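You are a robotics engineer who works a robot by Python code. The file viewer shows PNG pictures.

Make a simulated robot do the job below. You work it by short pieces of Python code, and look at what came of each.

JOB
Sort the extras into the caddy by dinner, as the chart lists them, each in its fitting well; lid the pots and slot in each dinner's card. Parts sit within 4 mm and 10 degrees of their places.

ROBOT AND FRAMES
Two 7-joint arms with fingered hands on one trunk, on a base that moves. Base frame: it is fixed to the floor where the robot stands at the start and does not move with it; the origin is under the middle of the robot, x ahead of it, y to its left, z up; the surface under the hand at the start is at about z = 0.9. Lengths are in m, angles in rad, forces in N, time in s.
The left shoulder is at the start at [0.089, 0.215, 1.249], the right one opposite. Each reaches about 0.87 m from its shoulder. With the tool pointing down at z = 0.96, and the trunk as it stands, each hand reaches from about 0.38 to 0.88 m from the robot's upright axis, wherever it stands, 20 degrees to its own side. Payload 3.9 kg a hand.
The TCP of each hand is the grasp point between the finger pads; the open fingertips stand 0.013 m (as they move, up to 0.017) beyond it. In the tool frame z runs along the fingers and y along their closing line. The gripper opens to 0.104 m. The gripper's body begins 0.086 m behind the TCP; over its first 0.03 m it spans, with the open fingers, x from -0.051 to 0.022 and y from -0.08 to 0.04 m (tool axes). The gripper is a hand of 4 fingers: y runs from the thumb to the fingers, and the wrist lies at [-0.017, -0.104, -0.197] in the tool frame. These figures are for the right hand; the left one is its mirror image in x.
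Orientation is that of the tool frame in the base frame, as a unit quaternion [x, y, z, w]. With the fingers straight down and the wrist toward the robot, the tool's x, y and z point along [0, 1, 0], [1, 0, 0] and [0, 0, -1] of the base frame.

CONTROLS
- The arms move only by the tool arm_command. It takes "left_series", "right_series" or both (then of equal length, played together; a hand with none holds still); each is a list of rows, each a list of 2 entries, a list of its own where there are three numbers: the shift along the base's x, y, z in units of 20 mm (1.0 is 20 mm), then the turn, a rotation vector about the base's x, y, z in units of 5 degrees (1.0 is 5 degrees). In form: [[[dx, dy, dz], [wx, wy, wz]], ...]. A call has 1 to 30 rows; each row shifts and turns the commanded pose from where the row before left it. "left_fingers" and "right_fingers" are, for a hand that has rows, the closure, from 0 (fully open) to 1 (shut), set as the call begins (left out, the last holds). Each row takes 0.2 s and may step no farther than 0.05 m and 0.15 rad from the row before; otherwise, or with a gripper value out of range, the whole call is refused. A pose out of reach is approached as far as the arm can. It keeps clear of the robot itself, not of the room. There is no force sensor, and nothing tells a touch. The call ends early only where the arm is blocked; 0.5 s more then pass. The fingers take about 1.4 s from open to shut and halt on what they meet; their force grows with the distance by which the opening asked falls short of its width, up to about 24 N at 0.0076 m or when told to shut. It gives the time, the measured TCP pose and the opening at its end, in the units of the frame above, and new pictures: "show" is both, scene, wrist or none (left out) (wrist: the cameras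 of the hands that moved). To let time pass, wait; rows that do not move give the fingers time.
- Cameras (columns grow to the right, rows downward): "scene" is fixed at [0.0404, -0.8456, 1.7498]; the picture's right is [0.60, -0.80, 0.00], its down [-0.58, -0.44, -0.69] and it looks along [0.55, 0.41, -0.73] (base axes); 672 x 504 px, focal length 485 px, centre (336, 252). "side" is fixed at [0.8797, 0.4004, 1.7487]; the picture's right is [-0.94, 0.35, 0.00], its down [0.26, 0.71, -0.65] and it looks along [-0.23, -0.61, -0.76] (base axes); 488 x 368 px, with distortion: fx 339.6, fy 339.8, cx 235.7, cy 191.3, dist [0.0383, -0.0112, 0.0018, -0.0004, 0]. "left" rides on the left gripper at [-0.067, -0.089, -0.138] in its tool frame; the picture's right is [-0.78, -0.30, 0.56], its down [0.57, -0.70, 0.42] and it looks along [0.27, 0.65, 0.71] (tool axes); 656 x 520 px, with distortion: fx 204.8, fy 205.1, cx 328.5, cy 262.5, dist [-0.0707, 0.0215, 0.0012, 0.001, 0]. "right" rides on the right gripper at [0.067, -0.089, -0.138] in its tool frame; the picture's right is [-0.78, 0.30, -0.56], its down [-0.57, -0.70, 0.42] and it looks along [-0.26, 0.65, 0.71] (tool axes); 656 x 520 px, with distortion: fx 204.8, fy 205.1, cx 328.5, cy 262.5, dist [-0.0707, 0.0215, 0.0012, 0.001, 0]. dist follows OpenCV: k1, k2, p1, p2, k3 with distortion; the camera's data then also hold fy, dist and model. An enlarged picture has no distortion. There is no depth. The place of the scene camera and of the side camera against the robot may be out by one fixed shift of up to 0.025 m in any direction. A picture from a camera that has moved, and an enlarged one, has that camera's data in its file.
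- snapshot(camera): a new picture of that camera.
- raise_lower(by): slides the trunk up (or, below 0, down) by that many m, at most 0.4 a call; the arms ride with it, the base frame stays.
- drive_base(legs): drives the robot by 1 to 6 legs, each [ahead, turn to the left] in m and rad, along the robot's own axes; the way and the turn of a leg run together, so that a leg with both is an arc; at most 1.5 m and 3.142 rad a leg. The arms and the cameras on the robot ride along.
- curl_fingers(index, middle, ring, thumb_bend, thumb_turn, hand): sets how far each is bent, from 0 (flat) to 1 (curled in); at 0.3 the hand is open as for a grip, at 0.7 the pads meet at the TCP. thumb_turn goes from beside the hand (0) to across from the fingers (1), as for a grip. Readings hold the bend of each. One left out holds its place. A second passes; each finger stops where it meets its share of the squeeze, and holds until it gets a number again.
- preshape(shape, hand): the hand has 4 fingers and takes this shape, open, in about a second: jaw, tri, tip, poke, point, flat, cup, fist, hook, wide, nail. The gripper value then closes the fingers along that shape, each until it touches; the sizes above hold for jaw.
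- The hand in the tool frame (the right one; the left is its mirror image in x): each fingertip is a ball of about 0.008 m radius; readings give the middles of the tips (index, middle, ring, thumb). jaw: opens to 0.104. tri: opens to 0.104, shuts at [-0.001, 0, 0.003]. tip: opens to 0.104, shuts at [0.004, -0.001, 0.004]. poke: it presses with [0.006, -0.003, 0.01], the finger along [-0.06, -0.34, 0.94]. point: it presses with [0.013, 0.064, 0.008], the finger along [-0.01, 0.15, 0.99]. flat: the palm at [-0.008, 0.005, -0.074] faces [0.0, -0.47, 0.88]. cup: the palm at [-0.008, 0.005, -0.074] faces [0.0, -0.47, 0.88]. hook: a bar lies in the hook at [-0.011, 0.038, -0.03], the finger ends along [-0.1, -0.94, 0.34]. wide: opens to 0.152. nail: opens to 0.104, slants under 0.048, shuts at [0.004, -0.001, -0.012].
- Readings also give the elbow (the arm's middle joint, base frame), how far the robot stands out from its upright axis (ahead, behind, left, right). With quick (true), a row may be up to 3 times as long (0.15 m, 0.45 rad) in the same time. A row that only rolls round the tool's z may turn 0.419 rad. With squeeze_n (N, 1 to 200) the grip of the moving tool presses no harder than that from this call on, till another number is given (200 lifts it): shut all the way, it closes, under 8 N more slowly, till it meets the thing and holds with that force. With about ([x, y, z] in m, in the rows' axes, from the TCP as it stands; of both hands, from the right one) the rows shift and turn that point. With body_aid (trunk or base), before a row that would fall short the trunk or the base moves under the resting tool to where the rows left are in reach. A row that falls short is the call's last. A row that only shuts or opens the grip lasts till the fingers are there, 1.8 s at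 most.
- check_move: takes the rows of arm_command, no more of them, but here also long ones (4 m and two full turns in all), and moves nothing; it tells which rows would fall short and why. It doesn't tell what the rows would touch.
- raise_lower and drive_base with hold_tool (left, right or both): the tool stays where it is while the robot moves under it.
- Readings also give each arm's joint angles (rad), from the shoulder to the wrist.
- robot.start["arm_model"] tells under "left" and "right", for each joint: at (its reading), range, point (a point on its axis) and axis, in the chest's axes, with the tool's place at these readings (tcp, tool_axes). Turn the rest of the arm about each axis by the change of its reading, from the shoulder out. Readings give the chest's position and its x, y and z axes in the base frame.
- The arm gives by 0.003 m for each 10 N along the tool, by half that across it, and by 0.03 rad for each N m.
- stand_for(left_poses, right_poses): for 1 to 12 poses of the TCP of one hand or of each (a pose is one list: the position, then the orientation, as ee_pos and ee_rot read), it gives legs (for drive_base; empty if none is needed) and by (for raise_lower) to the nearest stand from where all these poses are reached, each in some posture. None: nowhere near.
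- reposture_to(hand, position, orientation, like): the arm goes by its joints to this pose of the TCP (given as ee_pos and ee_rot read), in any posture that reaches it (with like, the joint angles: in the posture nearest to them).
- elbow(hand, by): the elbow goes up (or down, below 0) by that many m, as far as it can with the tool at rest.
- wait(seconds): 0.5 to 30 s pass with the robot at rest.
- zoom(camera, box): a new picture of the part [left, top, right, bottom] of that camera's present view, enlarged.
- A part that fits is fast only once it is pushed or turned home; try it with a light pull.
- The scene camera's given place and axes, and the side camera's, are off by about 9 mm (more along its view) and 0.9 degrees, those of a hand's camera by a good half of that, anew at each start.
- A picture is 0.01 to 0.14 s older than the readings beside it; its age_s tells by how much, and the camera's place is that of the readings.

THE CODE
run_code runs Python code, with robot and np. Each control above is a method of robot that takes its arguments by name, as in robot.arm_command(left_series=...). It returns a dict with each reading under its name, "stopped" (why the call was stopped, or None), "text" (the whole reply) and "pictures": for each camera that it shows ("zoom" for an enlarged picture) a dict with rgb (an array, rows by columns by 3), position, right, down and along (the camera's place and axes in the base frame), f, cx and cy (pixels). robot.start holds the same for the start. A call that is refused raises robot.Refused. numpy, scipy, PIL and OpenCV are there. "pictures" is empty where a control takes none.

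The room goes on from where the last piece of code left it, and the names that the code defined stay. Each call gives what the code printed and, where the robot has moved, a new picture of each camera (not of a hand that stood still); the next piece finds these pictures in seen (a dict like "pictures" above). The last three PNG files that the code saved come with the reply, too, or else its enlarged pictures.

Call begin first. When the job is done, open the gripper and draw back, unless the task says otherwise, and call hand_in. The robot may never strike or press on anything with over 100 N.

Request:
begin()

```text
The code runs in /workdir/runs/start0.
time_s: 0.0
left_ee_pos: [0.5122, -0.0904, 1.2399]
left_ee_rot: [0.707, 0.707, 0.0, 0.001]
left_width: 0.1039
left_shape: jaw
left_bend: [0.3, 0.3, 0.3, 0.3, 0.98]
left_fingertips: [[-0.0121, 0.0596, 0.0021], [0.0108, 0.0601, 0.0038], [0.0353, 0.0609, 0.001], [0.0001, -0.0601, 0.0015]]
left_joint angles: [1.944, 0.675, -1.183, 1.491, -1.751, 1.609, -1.916]
left_elbow: [0.3454, 0.2568, 1.3762]
right_ee_pos: [0.3658, -0.4838, 1.2193]
right_ee_rot: [0.707, 0.707, 0.0, -0.001]
right_width: 0.1035
right_shape: jaw
right_bend: [0.3, 0.3, 0.3, 0.3, 0.98]
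right_fingertips: [[0.0123, 0.0593, 0.0033], [-0.011, 0.0593, 0.0038], [-0.0351, 0.0589, -0.0002], [0.0003, -0.0613, 0.0014]]
right_joint angles: [-0.01, 1.093, 0.981, 2.218, 1.415, -2.0, 0.257]
right_elbow: [0.0837, -0.4885, 1.1084]
trunk travel left (down, up): [-0.675, 0.265]
robot x, y, heading: [0.0014, -0.0019, 0.002]
stands out: [0.59, 0.235, 0.323, 0.559]
chest position: [-0.0001, -0.0005, 1.2224]
chest axes: [[1.0, 0.0, -0.0002], [0.0, 1.0, 0.0002], [0.0002, -0.0002, 1.0]]
at 0 s; pictures: scene, right, left, side
```

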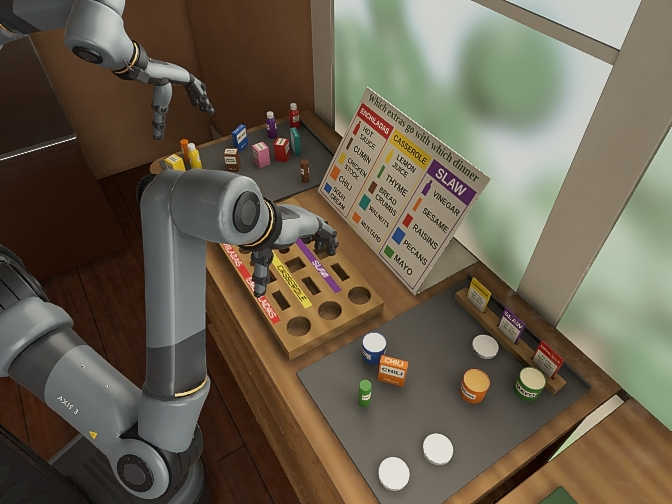

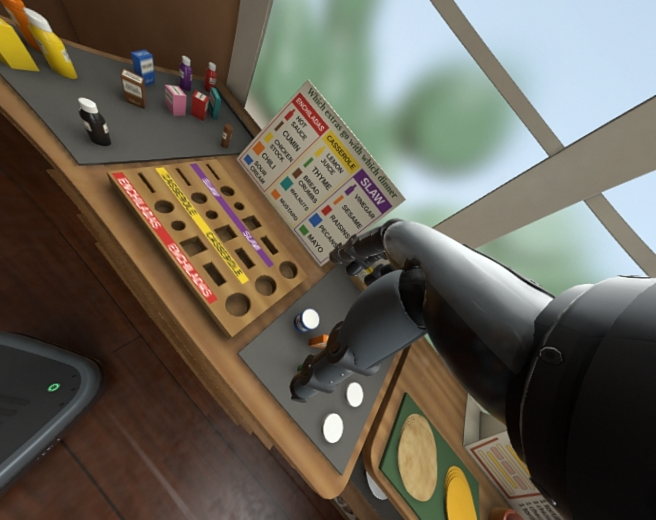

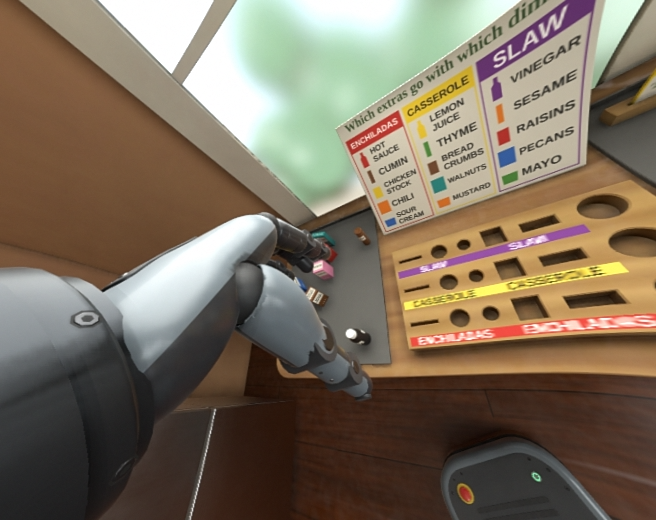

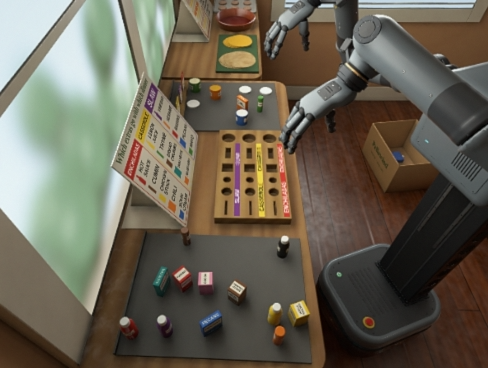

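```python
import json
print({k:v for k,v in robot.start.items() if k not in('pictures','text')})
for c,p in robot.start['pictures'].items():
    print(c,{k:(v if k!='rgb' else v.shape) for k,v in p.items()})
z1=robot.zoom(camera='scene',box=[310,80,500,300])
z2=robot.zoom(camera='scene',box=[330,270,590,500])
z3=robot.zoom(camera='side',box=[105,220,325,365])
```

```text
{'stopped': None, 'time_s': 0.0, 'left_ee_pos': [0.5122, -0.0904, 1.2399], 'left_ee_rot': [0.707, 0.707, 0.0, 0.001], 'left_width': 0.1039, 'left_shape': 'jaw', 'left_bend': [0.3, 0.3, 0.3, 0.3, 0.98], 'left_fingertips': [[-0.0121, 0.0596, 0.0021], [0.0108, 0.0601, 0.0038], [0.0353, 0.0609, 0.001], [0.0001, -0.0601, 0.0015]], 'left_joint angles': [1.944, 0.675, -1.183, 1.491, -1.751, 1.609, -1.916], 'left_elbow': [0.3454, 0.2568, 1.3762], 'right_ee_pos': [0.3658, -0.4838, 1.2193], 'right_ee_rot': [0.707, 0.707, 0.0, -0.001], 'right_width': 0.1035, 'right_shape': 'jaw', 'right_bend': [0.3, 0.3, 0.3, 0.3, 0.98], 'right_fingertips': [[0.0123, 0.0593, 0.0033], [-0.011, 0.0593, 0.0038], [-0.0351, 0.0589, -0.0002], [0.0003, -0.0613, 0.0014]], 'right_joint angles': [-0.01, 1.093, 0.981, 2.218, 1.415, -2.0, 0.257], 'right_elbow': [0.0837, -0.4885, 1.1084], 'trunk travel left (down, up)': [-0.675, 0.265], 'robot x, y, heading': [0.0014, -0.0019, 0.002], 'stands out': [0.59, 0.235, 0.323, 0.559], 'chest position': [-0.0001, -0.0005, 1.2224], 'chest axes': [[1.0, 0.0, -0.0002], [0.0, 1.0, 0.0002], [0.0002, -0.0002, 1.0]], 'arm_model': {'left': {'at': [1.94412, 0.67544, -1.18246, 1.49103, -1.75144, 1.60972, -1.91585], 'range': [[-1.15192, 2.96706], [-0.40143, 2.56563], [-2.56563, 2.56563], [0.03491, 2.51327], [-2.86234, 2.86234], [-2.00713, 2.00713], [-3.00197, 3.00197]], 'point': [[0.0698, 0.1538, 0.0001], [0.0889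, 0.215, 0.0268], [0.1641, 0.2367, 0.0644], [0.3447, 0.2586, 0.1579], [0.3969, 0.1658, 0.1959], [0.4077, -0.073, 0.2154], [0.4408, -0.073, 0.1715]], 'axis': [[0.0, -0.9554, -0.2954], [-0.3649, -0.275, 0.8895], [-0.8661, -0.2502, -0.4327], [0.4671, -0.0969, -0.8789], [-0.2464, 0.9403, -0.2347], [0.7515, 0.3383, 0.5664], [-0.6019, 0.0001, 0.7985]], 'slides': [False, False, False, False, False, False, False], 'tcp': [0.5122, -0.0898, 0.0189], 'tool_axes': [[0.0, 1.0, -0.0001], [1.0, 0.0, 0.0002], [0.0002, -0.0001, -1.0]]}, 'right': {'at': [-0.00995, 1.0931, 0.98053, 2.21884, 1.41564, -1.99927, 0.25587], 'range': [[-1.15192, 2.96706], [-0.40143, 2.56563], [-2.56563, 2.56563], [0.03491, 2.51327], [-2.86234, 2.86234], [-2.00713, 2.00713], [-3.00197, 3.00197]], 'point': [[0.0698, -0.1533, 0.0001], [0.0696, -0.2228, 0.0001], [0.069, -0.2999, -0.0397], [0.0843, -0.4911, -0.1109], [0.1437, -0.494, -0.0147], [0.261, -0.5001, 0.1943], [0.2941, -0.5001, 0.1504]], 'axis': [[0.0, -0.9553, 0.2957], [-1.0, 0.003, 0.0094], [-0.0069, -0.8882, -0.4595], [-0.8269, -0.2533, 0.5021], [0.4525, 0.2304, 0.8615], [0.2021, -0.9674, 0.1526], [0.602, -0.0002, -0.7985]], 'slides': [False, False, False, False, False, False, False], 'tcp': [0.3655, -0.4834, -0.0022], 'tool_axes': [[0.0, 1.0, -0.0002], [1.0, 0.0, 0.0002], [0.0002, -0.0002, -1.0]]}}}
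scene {'position': array([ 0.0404, -0.8456,  1.7498]), 'right': array([ 0.601 , -0.7993,  0.    ]), 'down': array([-0.5809, -0.4368, -0.6868]), 'along': array([ 0.5489,  0.4128, -0.7268]), 'f': 485.1, 'cx': 336.0, 'cy': 252.0, 'age_s': 0.089, 'rgb': (504, 672, 3)}
right {'position': array([ 0.2753, -0.4178,  1.3571]), 'right': array([ 0.2965, -0.7751,  0.5579]), 'down': array([-0.7009, -0.5735, -0.4242]), 'along': array([ 0.6487, -0.2653, -0.7133]), 'f': 204.8, 'cx': 328.5, 'cy': 262.5, 'fy': 205.1, 'dist': array([-0.0707,  0.0215,  0.0012,  0.001 ,  0.    ]), 'model': 'radial', 'age_s': 0.027, 'rgb': (520, 656, 3)}
left {'position': array([ 0.4225, -0.1578,  1.3787]), 'right': array([-0.2961, -0.7752, -0.558 ]), 'down': array([-0.7014,  0.573 , -0.4239]), 'along': array([ 0.6484,  0.2658, -0.7133]), 'f': 204.8, 'cx': 328.5, 'cy': 262.5, 'fy': 205.1, 'dist': array([-0.0707,  0.0215,  0.0012,  0.001 ,  0.    ]), 'model': 'radial', 'age_s': 0.025, 'rgb': (520, 656, 3)}
side {'position': array([0.8797, 0.4004, 1.7487]), 'right': array([-0.9378,  0.3472,  0.    ]), 'down': array([ 0.2629,  0.7102, -0.653 ]), 'along': array([-0.2267, -0.6124, -0.7573]), 'f': 339.6, 'cx': 235.7, 'cy': 191.3, 'fy': 339.8, 'dist': array([ 0.0383, -0.0112,  0.0018, -0.0004,  0.    ]), 'model': 'radial', 'age_s': 0.089, 'rgb': (368, 488, 3)}
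at 0 s; pictures: 002_zoom.png, 003_zoom.png, 004_zoom.png
```

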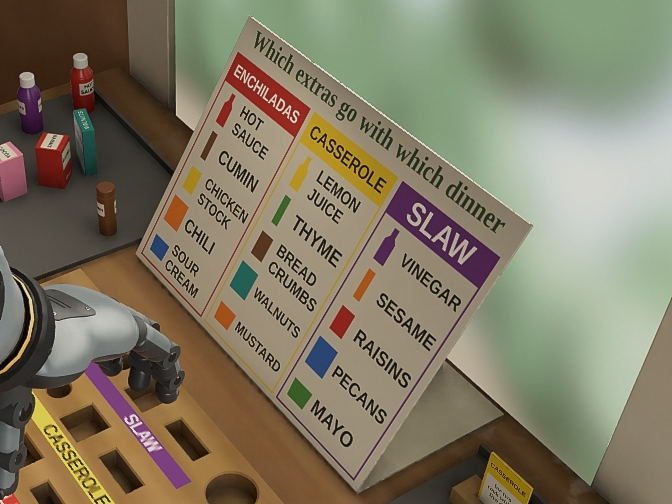

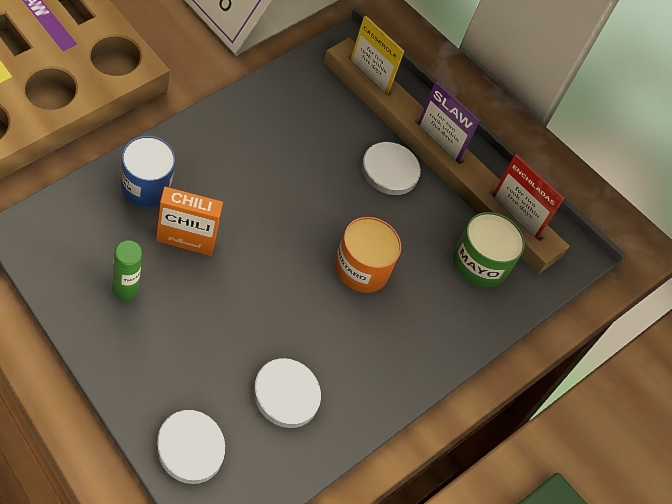

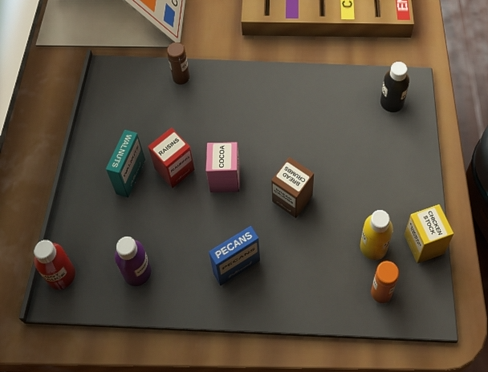

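```python
z1=robot.zoom(camera='side',box=[195,120,315,230])
z2=robot.zoom(camera='left',box=[380,170,656,380])
z3=robot.zoom(camera='scene',box=[145,90,330,215])
import os
print(os.listdir('.'))
print({k:(v if k!='rgb' else v.shape) for k,v in z2['pictures']['zoom'].items()})
```

```text
['now.json', '.link', '.new', '.mark', '.shown', 'printed.txt', 'pics']
{'position': array([ 0.4225, -0.1578,  1.3787]), 'right': array([-0.2961, -0.7752, -0.558 ]), 'down': array([-0.7014,  0.573 , -0.4239]), 'along': array([ 0.6484,  0.2658, -0.7133]), 'f': 470.8, 'cx': -118.9, 'cy': 230.9, 'age_s': 0.025, 'rgb': (521, 656, 3)}
at 0 s; pictures: 005_zoom.png, 006_zoom.png, 007_zoom.png
```

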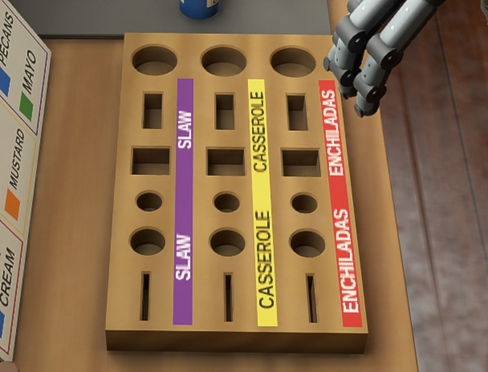

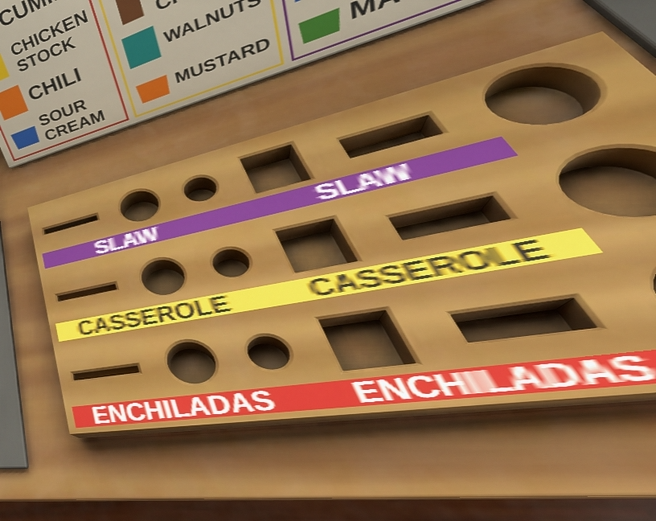

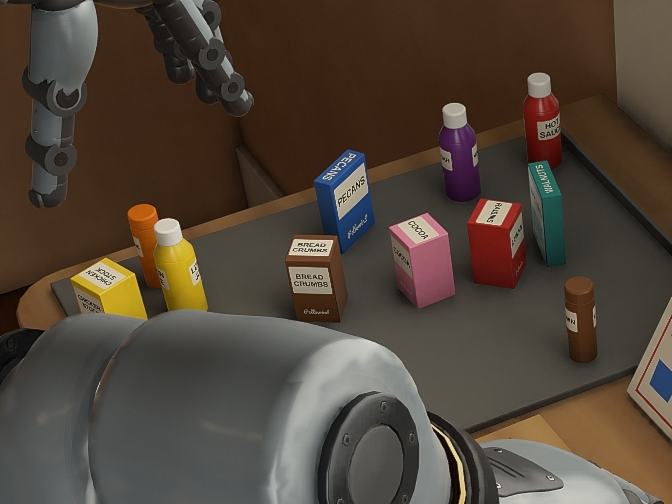

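```python
import time, cv2
from scipy.spatial.transform import Rotation as Rot
from scipy.optimize import least_squares
from PIL import Image, ImageDraw
np.set_printoptions(precision=4,suppress=True,linewidth=160)
def camR(p): return np.array([p['right'],p['down'],p['along']],float).T
def Kd(p):
    K=np.array([[p['f'],0,p['cx']],[0,p.get('fy',p['f']),p['cy']],[0,0,1]],float)
    d=np.array(p.get('dist',np.zeros(5)),float)
    return K,d
def ray(p,uv):
    K,d=Kd(p)
    n=cv2.undistortPoints(np.array(uv,float).reshape(-1,1,2),K,d).reshape(-1,2)
    v=np.c_[n,np.ones(len(n))]@camR(p).T
    v/=np.linalg.norm(v,axis=1)[:,None]
    return v if np.ndim(uv)>1 else v[0]
def onz(p,uv,z):
    v=ray(p,uv); o=np.array(p['position'])
    if v.ndim==1: return o+v*(z-o[2])/v[2]
    return o+v*((z-o[2])/v[:,2])[:,None]
def proj(p,X):
    K,d=Kd(p); X=np.array(X,float)
    Xc=(X.reshape(-1,3)-p['position'])@camR(p)
    uv,_=cv2.projectPoints(Xc,np.zeros(3),np.zeros(3),K,d)
    uv=uv.reshape(-1,2)
    return uv if X.ndim>1 else uv[0]
def tri(obs):
    A=np.zeros((3,3));b=np.zeros(3)
    for p,uv in obs:
        v=ray(p,uv);M=np.eye(3)-np.outer(v,v);A+=M;b+=M@p['position']
    X=np.linalg.solve(A,b)
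    e=[np.linalg.norm(np.cross(ray(p,uv),X-p['position'])) for p,uv in obs]
    return X,np.array(e)
S=robot.start['pictures']
Zs=z1['pictures']['zoom'];Zl=z2['pictures']['zoom'];Zc=z3['pictures']['zoom']
for n,a,b in [('corner near-left',(369,333),(70,434)),('corner far-left',(106,331),(28,207)),('corner far-right',(125,33),(604,32)),('slaw pot',(155,60),(543,94)),('ench bottle',(308,242),(191,361))]:
    print(n,tri([(Zs,a),(Zl,b)]))
for n,uv in dict(hot=(127,327),vin=(165,326),pec=(211,325),wal=(161,283),rai=(182,280),coc=(205,282),bre=(237,291),lem=(275,314),ses=(279,336),chi=(299,312),soy=(283,248),cum=(186,237)).items():
    print(n,onz(S['side'],uv,0.93))
for n,uv in dict(sour=(374,347),chili=(393,370),thyme=(365,393),must=(475,386),mayo=(531,384),l1=(485,347),l2=(438,449),l3=(394,473),c1=(479,294),c2=(511,325),c3=(548,359)).items():
    print(n,onz(S['scene'],uv,0.92))
```

```text
corner near-left (array([ 0.5166, -0.086 ,  0.9494]), array([0.009, 0.009]))
corner far-left (array([ 0.7282, -0.1672,  0.9432]), array([0.0095, 0.0095]))
corner far-right (array([ 0.5854, -0.5444,  0.9358]), array([0.0123, 0.0123]))
slaw pot (array([ 0.5695, -0.4893,  0.9377]), array([0.0121, 0.0121]))
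ench bottle (array([ 0.5232, -0.1957,  0.9493]), array([0.0101, 0.0101]))
hot [1.02   0.0439 0.93  ]
vin [0.9362 0.0732 0.93  ]
pec [0.8341 0.1091 0.93  ]
wal [ 0.9226 -0.0368  0.93  ]
rai [ 0.8701 -0.0259  0.93  ]
coc [0.816  0.0003 0.93  ]
bre [0.7471 0.0518 0.93  ]
lem [0.6812 0.138  0.93  ]
ses [0.6939 0.1873 0.93  ]
chi [0.6246 0.1535 0.93  ]
soy [ 0.5835 -0.0212  0.93  ]
cum [ 0.8269 -0.1498  0.93  ]
sour [ 0.505  -0.5906  0.92  ]
chili [ 0.4843 -0.6482  0.92  ]
thyme [ 0.413  -0.6324  0.92  ]
must [ 0.548  -0.7885  0.92  ]
mayo [ 0.6148 -0.8704  0.92  ]
l1 [ 0.6375 -0.7668  0.92  ]
l2 [ 0.4029 -0.79    0.92  ]
l3 [ 0.3246 -0.7512  0.92  ]
c1 [ 0.7536 -0.6985  0.92  ]
c2 [ 0.7184 -0.7869  0.92  ]
c3 [ 0.6861 -0.8766  0.92  ]
at 0 s; pictures: none, as the robot has not moved
```

```python
TH=np.deg2rad(-20.3)
def RZ(a): return Rot.from_euler('z',a).as_matrix()
def toT(X): return np.array(X)@RZ(TH)
def frT(X): return np.array(X)@RZ(TH).T
t=time.time()
z1=robot.zoom(camera='side',box=[280,100,488,368]); print(time.time()-t)
for n,uv,z in [('box1',(363,150),0.0),('box2',(385,193),0.0),('box3',(430,188),0),('edge1',(288,88),0.9),('edge2',(325,350),0.9),('base',(322,268),0.2),('base',(380,246),0.2),('base',(350,335),0.2),('base',(438,312),0.2),('chartTL',(140,72),1.18)]:
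    X=onz(S['side'],uv,z);print(n,X,toT(X))
print(tri([(S['side'],(112,163)),(S['scene'],(367,87))]), tri([(S['side'],(144,72)),(S['scene'],(490,179))]))
print(tri([(S['side'],(186,228)),(S['scene'],(318,190))]), tri([(S['side'],(199,137)),(S['scene'],(416,294))]))
z2=robot.zoom(camera='left',box=[200,160,440,420])
z3=robot.zoom(camera='right',box=[230,190,450,460])
```

```text
1.4872913360595703
box1 [-0.6893 -1.0668 -0.    ] [-0.2764 -1.2396 -0.    ]
box2 [-0.5811 -0.6517  0.    ] [-0.3189 -0.8128  0.    ]
box3 [-0.8917 -0.5851  0.    ] [-0.6333 -0.8581  0.    ]
edge1 [ 0.1961 -0.7749  0.9   ] [ 0.4528 -0.6587  0.9   ]
edge2 [0.5996 0.2445 0.9   ] [0.4775 0.4373 0.9   ]
base [ 0.1859 -0.2253  0.2   ] [ 0.2525 -0.1468  0.2   ]
base [-0.1637 -0.2338  0.2   ] [-0.0725 -0.2761  0.2   ]
base [0.2345 0.0994 0.2   ] [0.1854 0.1746 0.2   ]
base [-0.1972  0.147   0.2   ] [-0.236   0.0695  0.2   ]
chartTL [ 0.8196 -0.6287  1.18  ] [ 0.9868 -0.3053  1.18  ]
(array([ 0.9546, -0.2508,  1.1749]), array([0.0005, 0.0005])) (array([ 0.8067, -0.6375,  1.1725]), array([0.0003, 0.0003]))
(array([ 0.8209, -0.1935,  0.915 ]), array([0.004, 0.004])) (array([ 0.6697, -0.584 ,  0.9124]), array([0.0069, 0.0069]))
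at 0 s; pictures: 008_zoom.png, 009_zoom.png, 010_zoom.png
```

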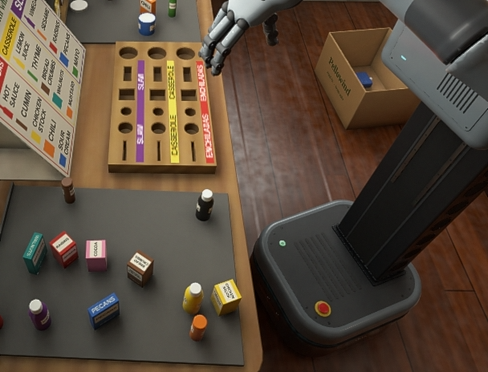

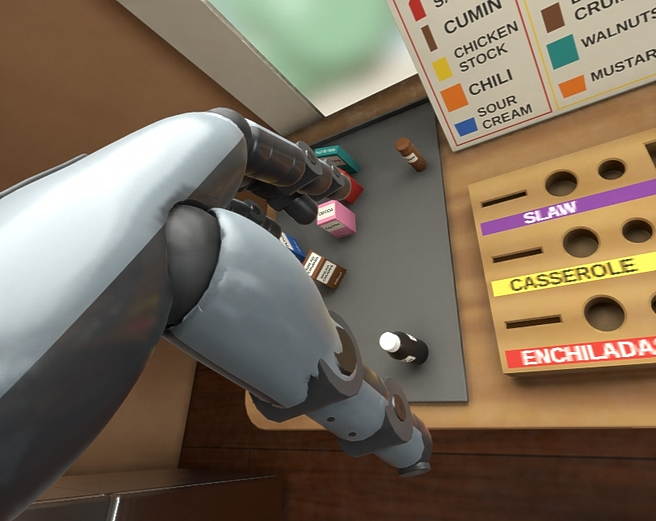

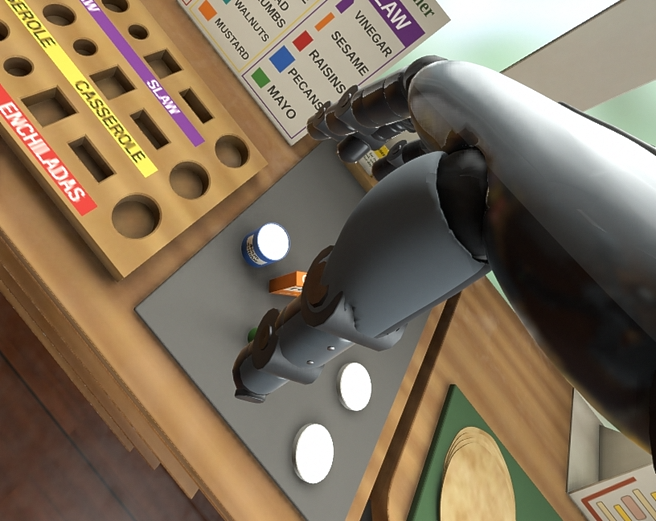

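```python
L=robot.start
def upd(r):
    global L
    if 'left_ee_pos' in r: L=r
    return r
def pose(h,r=None):
    r=r or L
    return np.array(r[h+'_ee_pos'],float),Rot.from_quat(r[h+'_ee_rot']).as_matrix()
R0=np.array([[0,1,0],[1,0,0],[0,0,-1]],float).T
def Rdown(yaw_deg,tilt=0,side=0):
    # yaw in the table frame: direction thumb->fingers; tilt>0: fingers lean forward(+y tool)
    return RZ(TH+np.deg2rad(yaw_deg))@Rot.from_euler('x',side,degrees=True).as_matrix()@Rot.from_euler('y',-tilt,degrees=True).as_matrix()@R0
def rows_to(p0,Ra,p1,Rb,step=0.03,rstep=0.12,nmin=1):
    d=np.array(p1)-p0; w=Rot.from_matrix(Rb@Ra.T).as_rotvec()
    n=int(max(nmin,np.ceil(np.linalg.norm(d)/step),np.ceil(np.linalg.norm(w)/rstep)))
    return [[list(map(float,d/n/0.02)),list(map(float,w/n/np.deg2rad(5)))] for _ in range(n)]
def status(h):
    p,R=pose(h); e=(RZ(TH).T@R@R0.T)
    print(h,'T',toT(p),'ypr',Rot.from_matrix(e).as_euler('ZYX',degrees=True).round(1),'w',L[h+'_width'],'q',np.round(L[h+'_joint angles'],2),'elb',toT(L[h+'_elbow']).round(2))
r=upd(robot.drive_base(legs=[[0,0.15],[0.125,0],[0,-0.504]]))
print(r['text'])
status('left');status('right')
print(toT([*r['robot x, y, heading'][:2],0]))
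```

```text
time_s: 3.9
left_ee_pos: [0.575, -0.2403, 1.2406]
left_ee_rot: [0.819, 0.574, 0.0, 0.0]
left_width: 0.1039
left_shape: jaw
left_bend: [0.3, 0.3, 0.3, 0.3, 0.98]
left_fingertips: [[-0.0121, 0.0596, 0.0021], [0.0108, 0.0601, 0.0038], [0.0353, 0.0609, 0.001], [0.0001, -0.0601, 0.0015]]
left_joint angles: [1.944, 0.677, -1.183, 1.492, -1.752, 1.609, -1.916]
left_elbow: [0.5372, 0.146, 1.3791]
right_ee_pos: [0.3041, -0.5602, 1.2199]
right_ee_rot: [0.818, 0.575, 0.0, 0.0]
right_width: 0.1032
right_shape: jaw
right_bend: [0.3, 0.3, 0.3, 0.3, 0.98]
right_fingertips: [[0.0123, 0.0593, 0.0033], [-0.011, 0.0593, 0.0038], [-0.0352, 0.0596, 0.0], [0.0003, -0.0613, 0.0014]]
right_joint angles: [-0.01, 1.094, 0.981, 2.217, 1.415, -2.0, 0.255]
right_elbow: [0.0354, -0.4726, 1.1122]
trunk travel left (down, up): [-0.675, 0.265]
robot x, y, heading: [0.1236, 0.0193, -0.346]
stands out: [0.59, 0.239, 0.323, 0.558]
chest position: [0.1253, 0.0184, 1.2222]
chest axes: [[0.9404, -0.3401, -0.0002], [0.3401, 0.9404, 0.0], [0.0002, -0.0001, 1.0]]
left T [ 0.6227 -0.0259  1.2406] ypr [0.3 0.  0. ] w 0.1039 q [ 1.94  0.68 -1.18  1.49 -1.75  1.61 -1.92] elb [0.45 0.32 1.38]
right T [ 0.4796 -0.4199  1.2199] ypr [0.5 0.  0. ] w 0.1032 q [-0.01  1.09  0.98  2.22  1.42 -2.    0.26] elb [ 0.2  -0.43  1.11]
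[0.1092 0.061  0.    ]
at 4 s; pictures: scene, right, left, side
```

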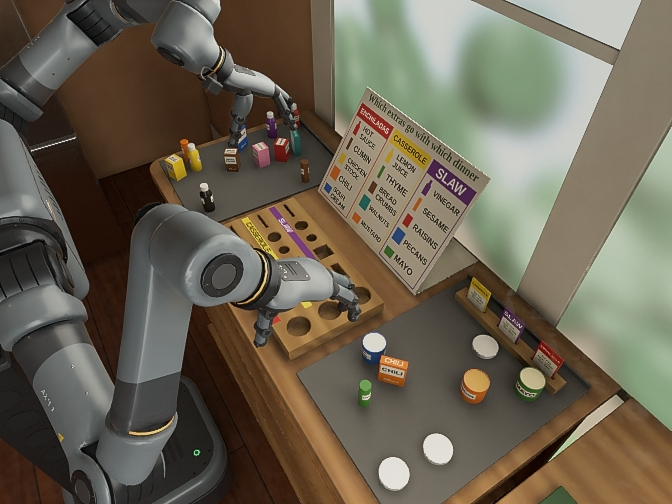

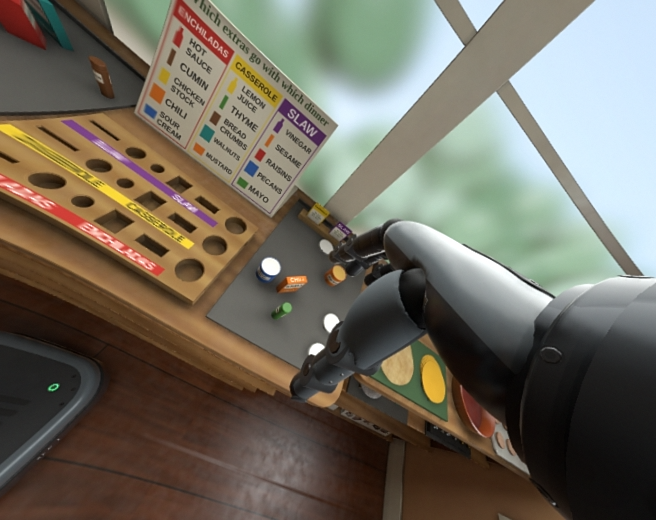

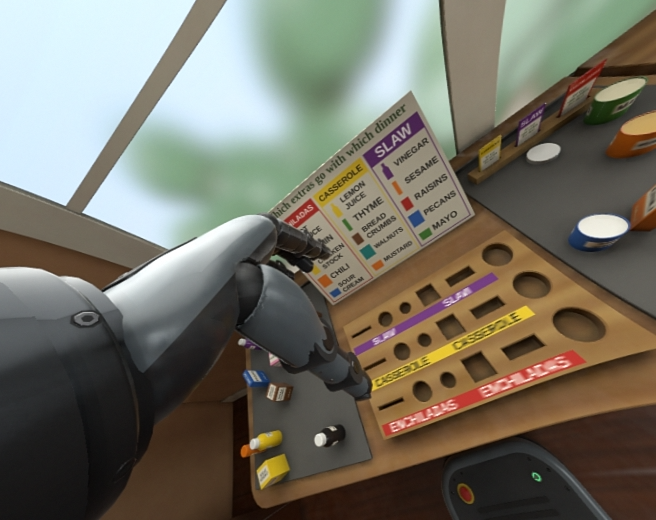

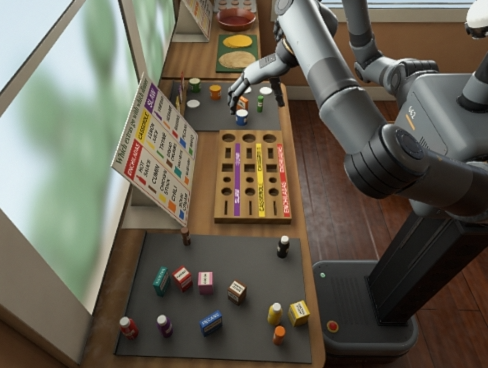

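```python
import pickle
DB=[]
def add(cam,p,tag=''):
    q=dict(p); q['cam']=cam; q['tag']=tag; q['id']=len(DB); q['t']=L['time_s']; DB.append(q); return q
for c in S: add(c,S[c],'start')
add('side',Zs,'caddy');add('left',Zl,'caddy');add('scene',Zc,'lmat')
SZ={'scene':(672,504),'side':(488,368),'left':(656,520),'right':(656,520)}
CORR={c:np.zeros(6) for c in SZ}
def corr(p,C=None):
    x=(C or CORR)[p['cam']]; q=dict(p); R=camR(p)
    q['position']=np.array(p['position'])+R@x[:3]; R2=R@Rot.from_rotvec(x[3:]).as_matrix()
    q['right'],q['down'],q['along']=R2.T
    return q
MOUNT={}
for h in('left','right'):
    p,R=pose(h,robot.start); MOUNT[h]=(R.T@(S[h]['position']-p),R.T@camR(S[h]))
def curcam(c):
    q=dict(S[c]);q['cam']=c
    if c in MOUNT:
        p,R=pose(c); q['position']=p+R@MOUNT[c][0]; q['right'],q['down'],q['along']=(R@MOUNT[c][1]).T
    return q
def zoomat(c,ptsT,margin=8,tag='',minw=None):
    uv=proj(corr(curcam(c)),frT(np.array(ptsT,float).reshape(-1,3)))
    W,H=SZ[c]; lo=uv.min(0)-margin; hi=uv.max(0)+margin
    w=max(hi[0]-lo[0],(hi[1]-lo[1])*W/H,minw or W/6); w=min(w,W); hh=w*H/W; m=(lo+hi)/2
    l=np.clip(m[0]-w/2,0,W-w); t=np.clip(m[1]-hh/2,0,H-hh)
    r=robot.zoom(camera=c,box=[int(round(l)),int(round(t)),int(round(l+w)),int(round(t+hh))])
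    return add(c,r['pictures']['zoom'],tag)
def go(h,pT,R=None,step=0.035,rstep=0.13,fingers=None,check=True,nmin=1,**kw):
    p0,Ra=pose(h); R=Ra if R is None else R
    rows=rows_to(p0,Ra,frT(pT),R,step,rstep,nmin)
    while rows:
        part,rows=rows[:30],rows[30:]
        a={h+'_series':part}; 
        if fingers is not None: a[h+'_fingers']=fingers
        r=upd(robot.arm_command(**a,**kw))
        if r['stopped']: print('STOPPED',r['stopped']); return r
    return r
def chk(h,pT,R):
    p0,Ra=pose(h)
    return robot.check_move(**{h+'_series':rows_to(p0,Ra,frT(pT),R,0.1,0.3)})
r=chk('left',[0.55,0.1,1.12],Rdown(0));print(r)
r=go('left',[0.55,0.1,1.12],Rdown(0));print(r['text']);status('left')
CADL=[[0.5,0.1,0.95],[0.75,0.1,0.95],[0.5,-0.1,0.95],[0.75,-0.1,0.95]]
CADR=[[0.5,-0.31,0.95],[0.75,-0.31,0.95],[0.5,-0.1,0.95],[0.75,-0.1,0.95]]
CH=[[0.83,0.1,0.915],[0.83,-0.32,0.915],[0.98,0.1,1.175],[0.98,-0.32,1.175]]
t=time.time()
a=zoomat('left',CADL);b=zoomat('left',CADR);c=zoomat('left',CH);print(time.time()-t)
```

```text
{'stopped': None, 'text': 'every row is in reach\nleft fingertips at the last pose, as now bent (base frame): [[0.603, -0.128, 1.117], [0.612, -0.107, 1.116], [0.62, -0.084, 1.12], [0.495, -0.076, 1.119]]', 'every row is in reach': '', 'left fingertips at the last pose, as now bent (base frame)': [[0.603, -0.128, 1.117], [0.612, -0.107, 1.116], [0.62, -0.084, 1.12], [0.495, -0.076, 1.119]], 'pictures': {}}
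time_s: 5.7
left_ee_pos: [0.5513, -0.0978, 1.118]
left_ee_rot: [0.821, 0.571, 0.0, 0.003]
left_width: 0.1039
left_shape: jaw
left_bend: [0.3, 0.3, 0.3, 0.3, 0.98]
left_fingertips: [[-0.0121, 0.0596, 0.0021], [0.0108, 0.0601, 0.0038], [0.0353, 0.0609, 0.001], [0.0001, -0.0601, 0.0015]]
left_joint angles: [1.677, 1.145, -1.208, 2.178, -1.836, 1.48, -1.717]
left_elbow: [0.5437, 0.2866, 1.3343]
right_ee_pos: [0.3038, -0.5605, 1.2197]
right_ee_rot: [0.818, 0.575, 0.0, 0.0]
right_width: 0.1032
right_shape: jaw
right_bend: [0.3, 0.3, 0.3, 0.3, 0.98]
right_fingertips: [[0.0123, 0.0593, 0.0033], [-0.011, 0.0593, 0.0038], [-0.0352, 0.0596, 0.0], [0.0003, -0.0613, 0.0014]]
right_joint angles: [-0.01, 1.093, 0.981, 2.217, 1.415, -2.0, 0.255]
right_elbow: [0.0354, -0.4726, 1.1122]
left joints allow a turn about the tool's z of: [0.873, -5.411]
trunk travel left (down, up): [-0.675, 0.265]
robot x, y, heading: [0.1236, 0.0193, -0.346]
stands out: [0.518, 0.239, 0.459, 0.559]
chest position: [0.1252, 0.0181, 1.2222]
chest axes: [[0.9403, -0.3404, -0.0002], [0.3404, 0.9403, 0.0003], [0.0001, -0.0004, 1.0]]
left T [0.551  0.0995 1.118 ] ypr [-0.1 -0.3 -0.2] w 0.1039 q [ 1.68  1.14 -1.21  2.18 -1.84  1.48 -1.72] elb [0.41 0.46 1.33]
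4.913288116455078
at 6 s; pictures: scene, left, side, 015_zoom.png, 016_zoom.png, 017_zoom.png
```

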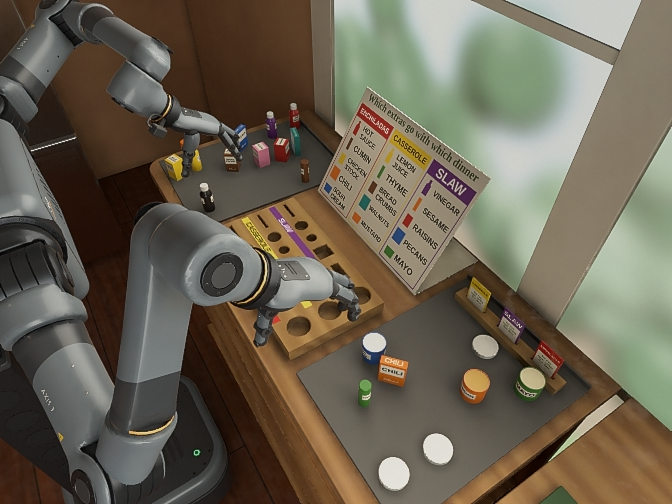

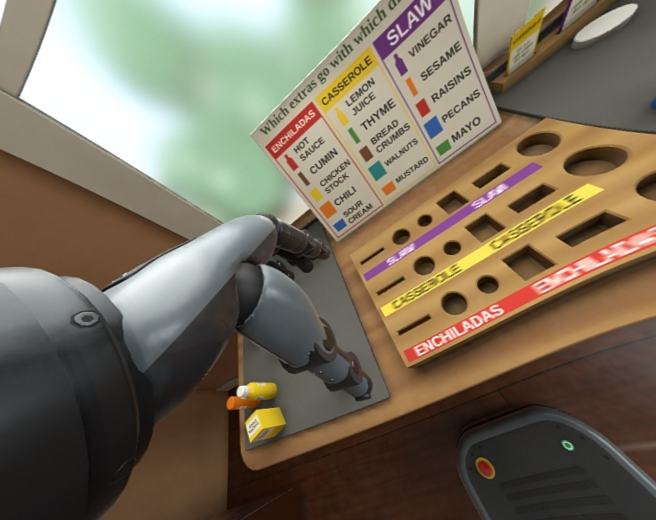

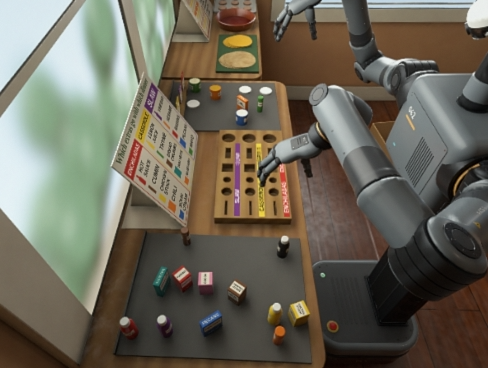

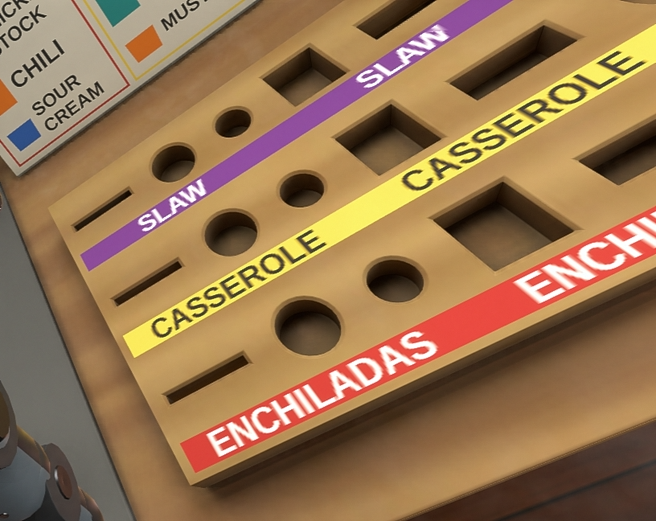

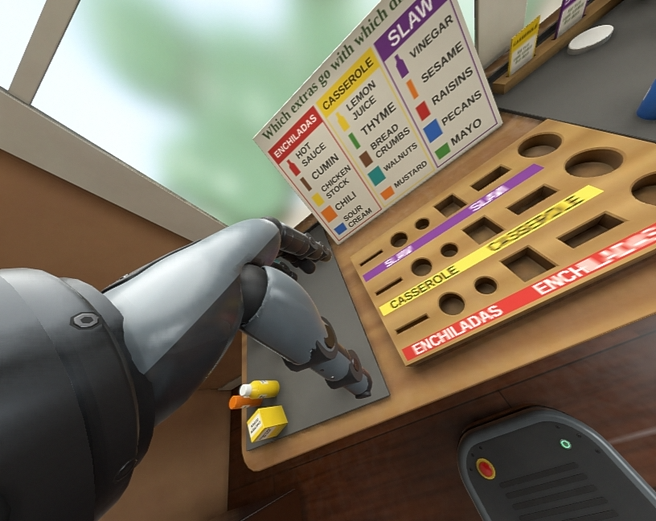

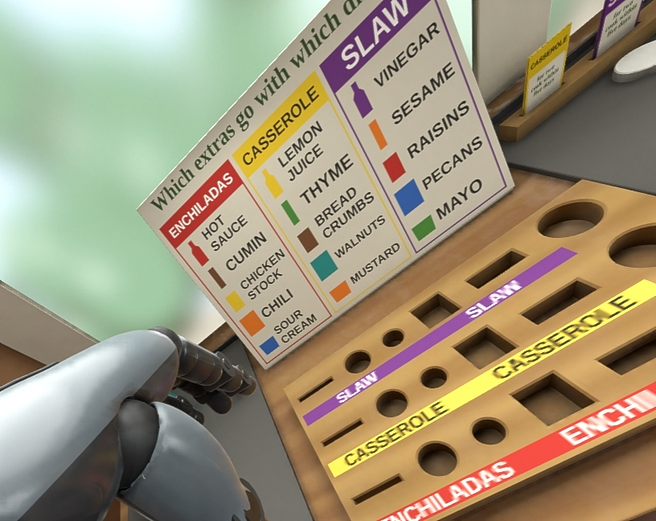

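```python
for uv in [(295,402),(292,515),(245,395),(250,360)]:
    print(uv,toT(onz(S['left'],uv,0.0)))
print(toT(tri([(S['left'],(214,410)),(S['scene'],(76,136))])[0]),tri([(S['left'],(214,410)),(S['scene'],(76,136))])[1])
def survey(h,poses,sets):
    for pT,ypr in poses:
        R=Rdown(*ypr); c=chk(h,pT,R)
        if 'every row is in reach' not in c['text']: print('skip',pT,ypr,c['text'][:200]); continue
        r=go(h,pT,R); status(h)
        if r['stopped']: return
        upd(robot.wait(seconds=0.5))
        for s in sets:
            uv=proj(corr(curcam(h)),frT(s)); 
            m=uv.mean(0)
            if 0<m[0]<656 and 0<m[1]<520: zoomat(h,s,tag='cal')
survey('left',[([0.62,0.0,1.08],(0,0,0)),([0.62,-0.06,1.12],(-35,0,0)),([0.64,0.05,1.16],(30,0,0)),([0.6,0.08,1.14],(-15,-25,0))],[CADL,CADR,CH])
```

```text
(295, 402) [0.3269 1.2338 0.    ]
(292, 515) [-0.2592  1.2064  0.    ]
(245, 395) [0.3545 1.8511 0.    ]
(250, 360) [0.6529 1.8564 0.    ]
[0.3538 0.95   0.8009] [0.0097 0.0097]
left T [0.6189 0.     1.0819] ypr [-0.1  0.2  0.1] w 0.1039 q [ 1.7   0.72 -1.31  1.76 -1.97  1.45 -1.72] elb [0.47 0.36 1.31]
left T [ 0.6199 -0.0605  1.1197] ypr [-34.9   0.3   0.3] w 0.1039 q [ 1.66  0.68 -1.21  1.62 -1.79  1.18 -2.4 ] elb [0.48 0.34 1.3 ]
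left T [0.6407 0.0499 1.1627] ypr [30.4 -0.  -0.6] w 0.1039 q [ 1.84  0.74 -1.29  1.6  -1.84  1.77 -1.44] elb [0.46 0.35 1.36]
left T [0.6002 0.0814 1.1393] ypr [-15.3  24.8  -0.2] w 0.1039 q [ 1.61  0.9  -1.16  1.59 -1.51  1.59 -2.37] elb [0.45 0.41 1.31]
at 14 s; pictures: scene, left, side, 033_zoom.png, 037_zoom.png, 038_zoom.png
```

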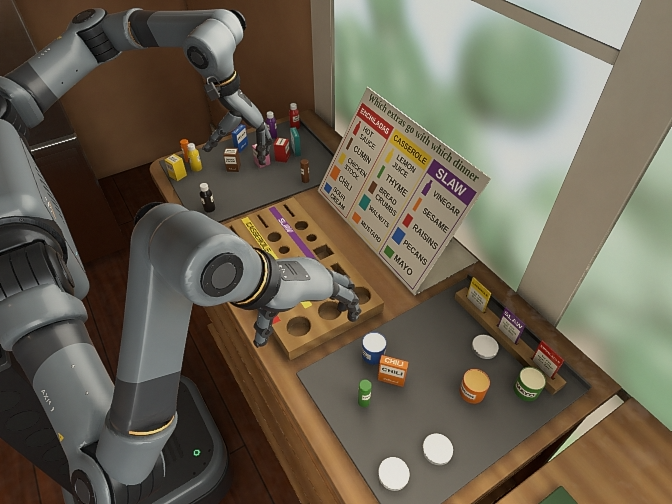

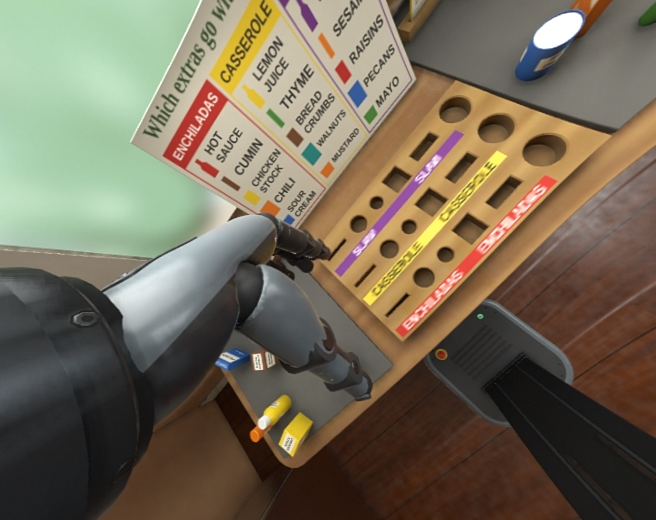

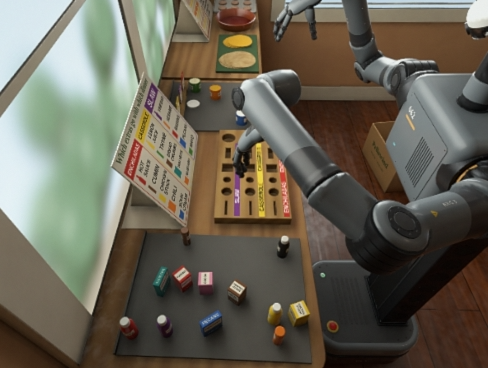

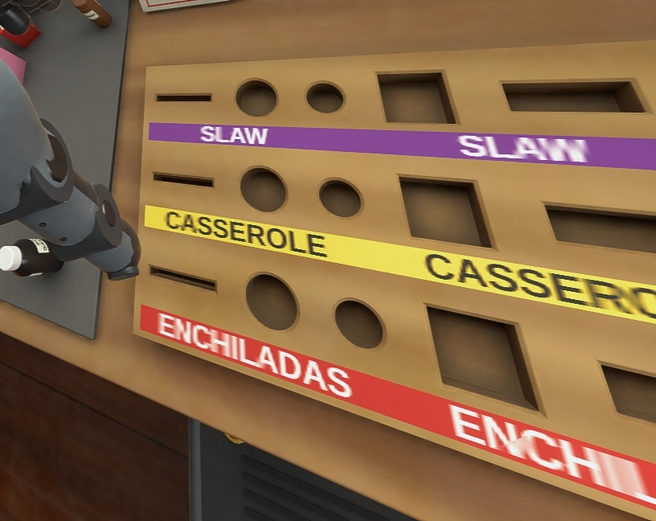

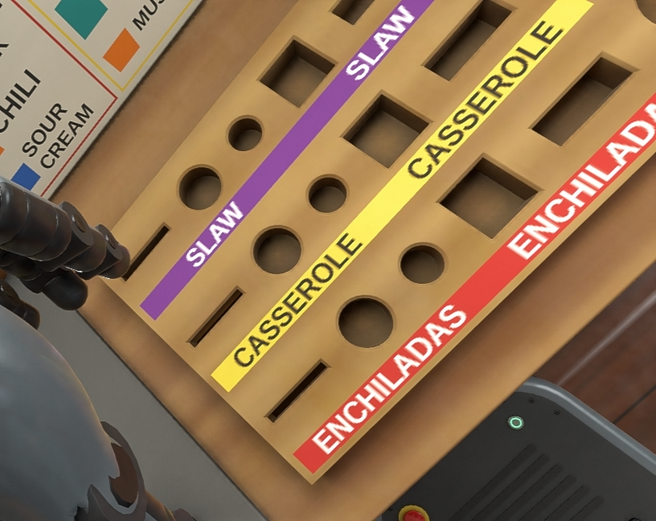

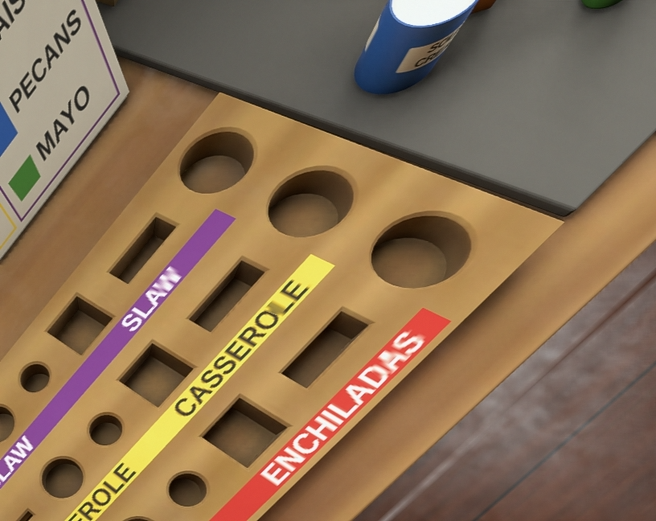

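```python
LM1=[[0.5,0.15,0.9],[0.75,0.15,0.9],[0.5,0.43,0.95],[0.75,0.43,0.95]]
LM2=[[0.73,0.15,0.9],[0.98,0.15,0.9],[0.73,0.43,0.95],[0.98,0.43,0.98]]
survey('left',[([0.6,-0.08,1.14],(-10,20,0)),([0.58,0.1,1.12],(-10,0,-25)),([0.62,0.0,1.15],(-65,0,0))],[CADL,CADR,CH])
survey('left',[([0.7,0.3,1.15],(0,0,0))],[CADL,CH])
survey('left',[([0.66,0.52,1.15],(10,0,0)),([0.85,0.5,1.16],(10,-10,0))],[CADL,LM1,LM2])
```

```text
left T [ 0.6    -0.077   1.1411] ypr [-10.  -19.9   0.2] w 0.1039 q [ 1.84  0.58 -1.28  1.85 -2.22  1.47 -1.6 ] elb [0.47 0.3  1.34]
left T [0.5802 0.097  1.1194] ypr [ -9.9  -0.2 -25.1] w 0.1039 q [ 1.36  1.42 -1.1   2.15 -1.66  0.89 -2.  ] elb [0.35 0.52 1.29]
skip [0.62, 0.0, 1.15] (-65, 0, 0) left hand would fall short: row 4 (row 4: joint 7 at its end (1 is at the shoulder); short by 0.019 m and 0.192 rad; another posture of the arm reaches the last pose; with body_aid the robot looks for
left T [0.7005 0.3013 1.15  ] ypr [-0.1  0.4  0. ] w 0.1039 q [ 1.44  1.5  -1.15  1.74 -1.67  1.18 -2.52] elb [0.33 0.53 1.31]
left T [0.6579 0.5195 1.1481] ypr [ 9.7 -0.2 -0.1] w 0.1039 q [ 1.2   1.92 -1.15  1.62 -1.38  0.98 -2.92] elb [0.21 0.55 1.32]
skip [0.85, 0.5, 1.16] (10, -10, 0) left hand would fall short: row 2 (row 2: joint 7 at its end (1 is at the shoulder); short by 0.084 m and 0.087 rad; another posture of the arm reaches the last pose; with body_aid the robot looks for
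at 25 s; pictures: scene, left, side, 050_zoom.png, 051_zoom.png, 059_zoom.png
```

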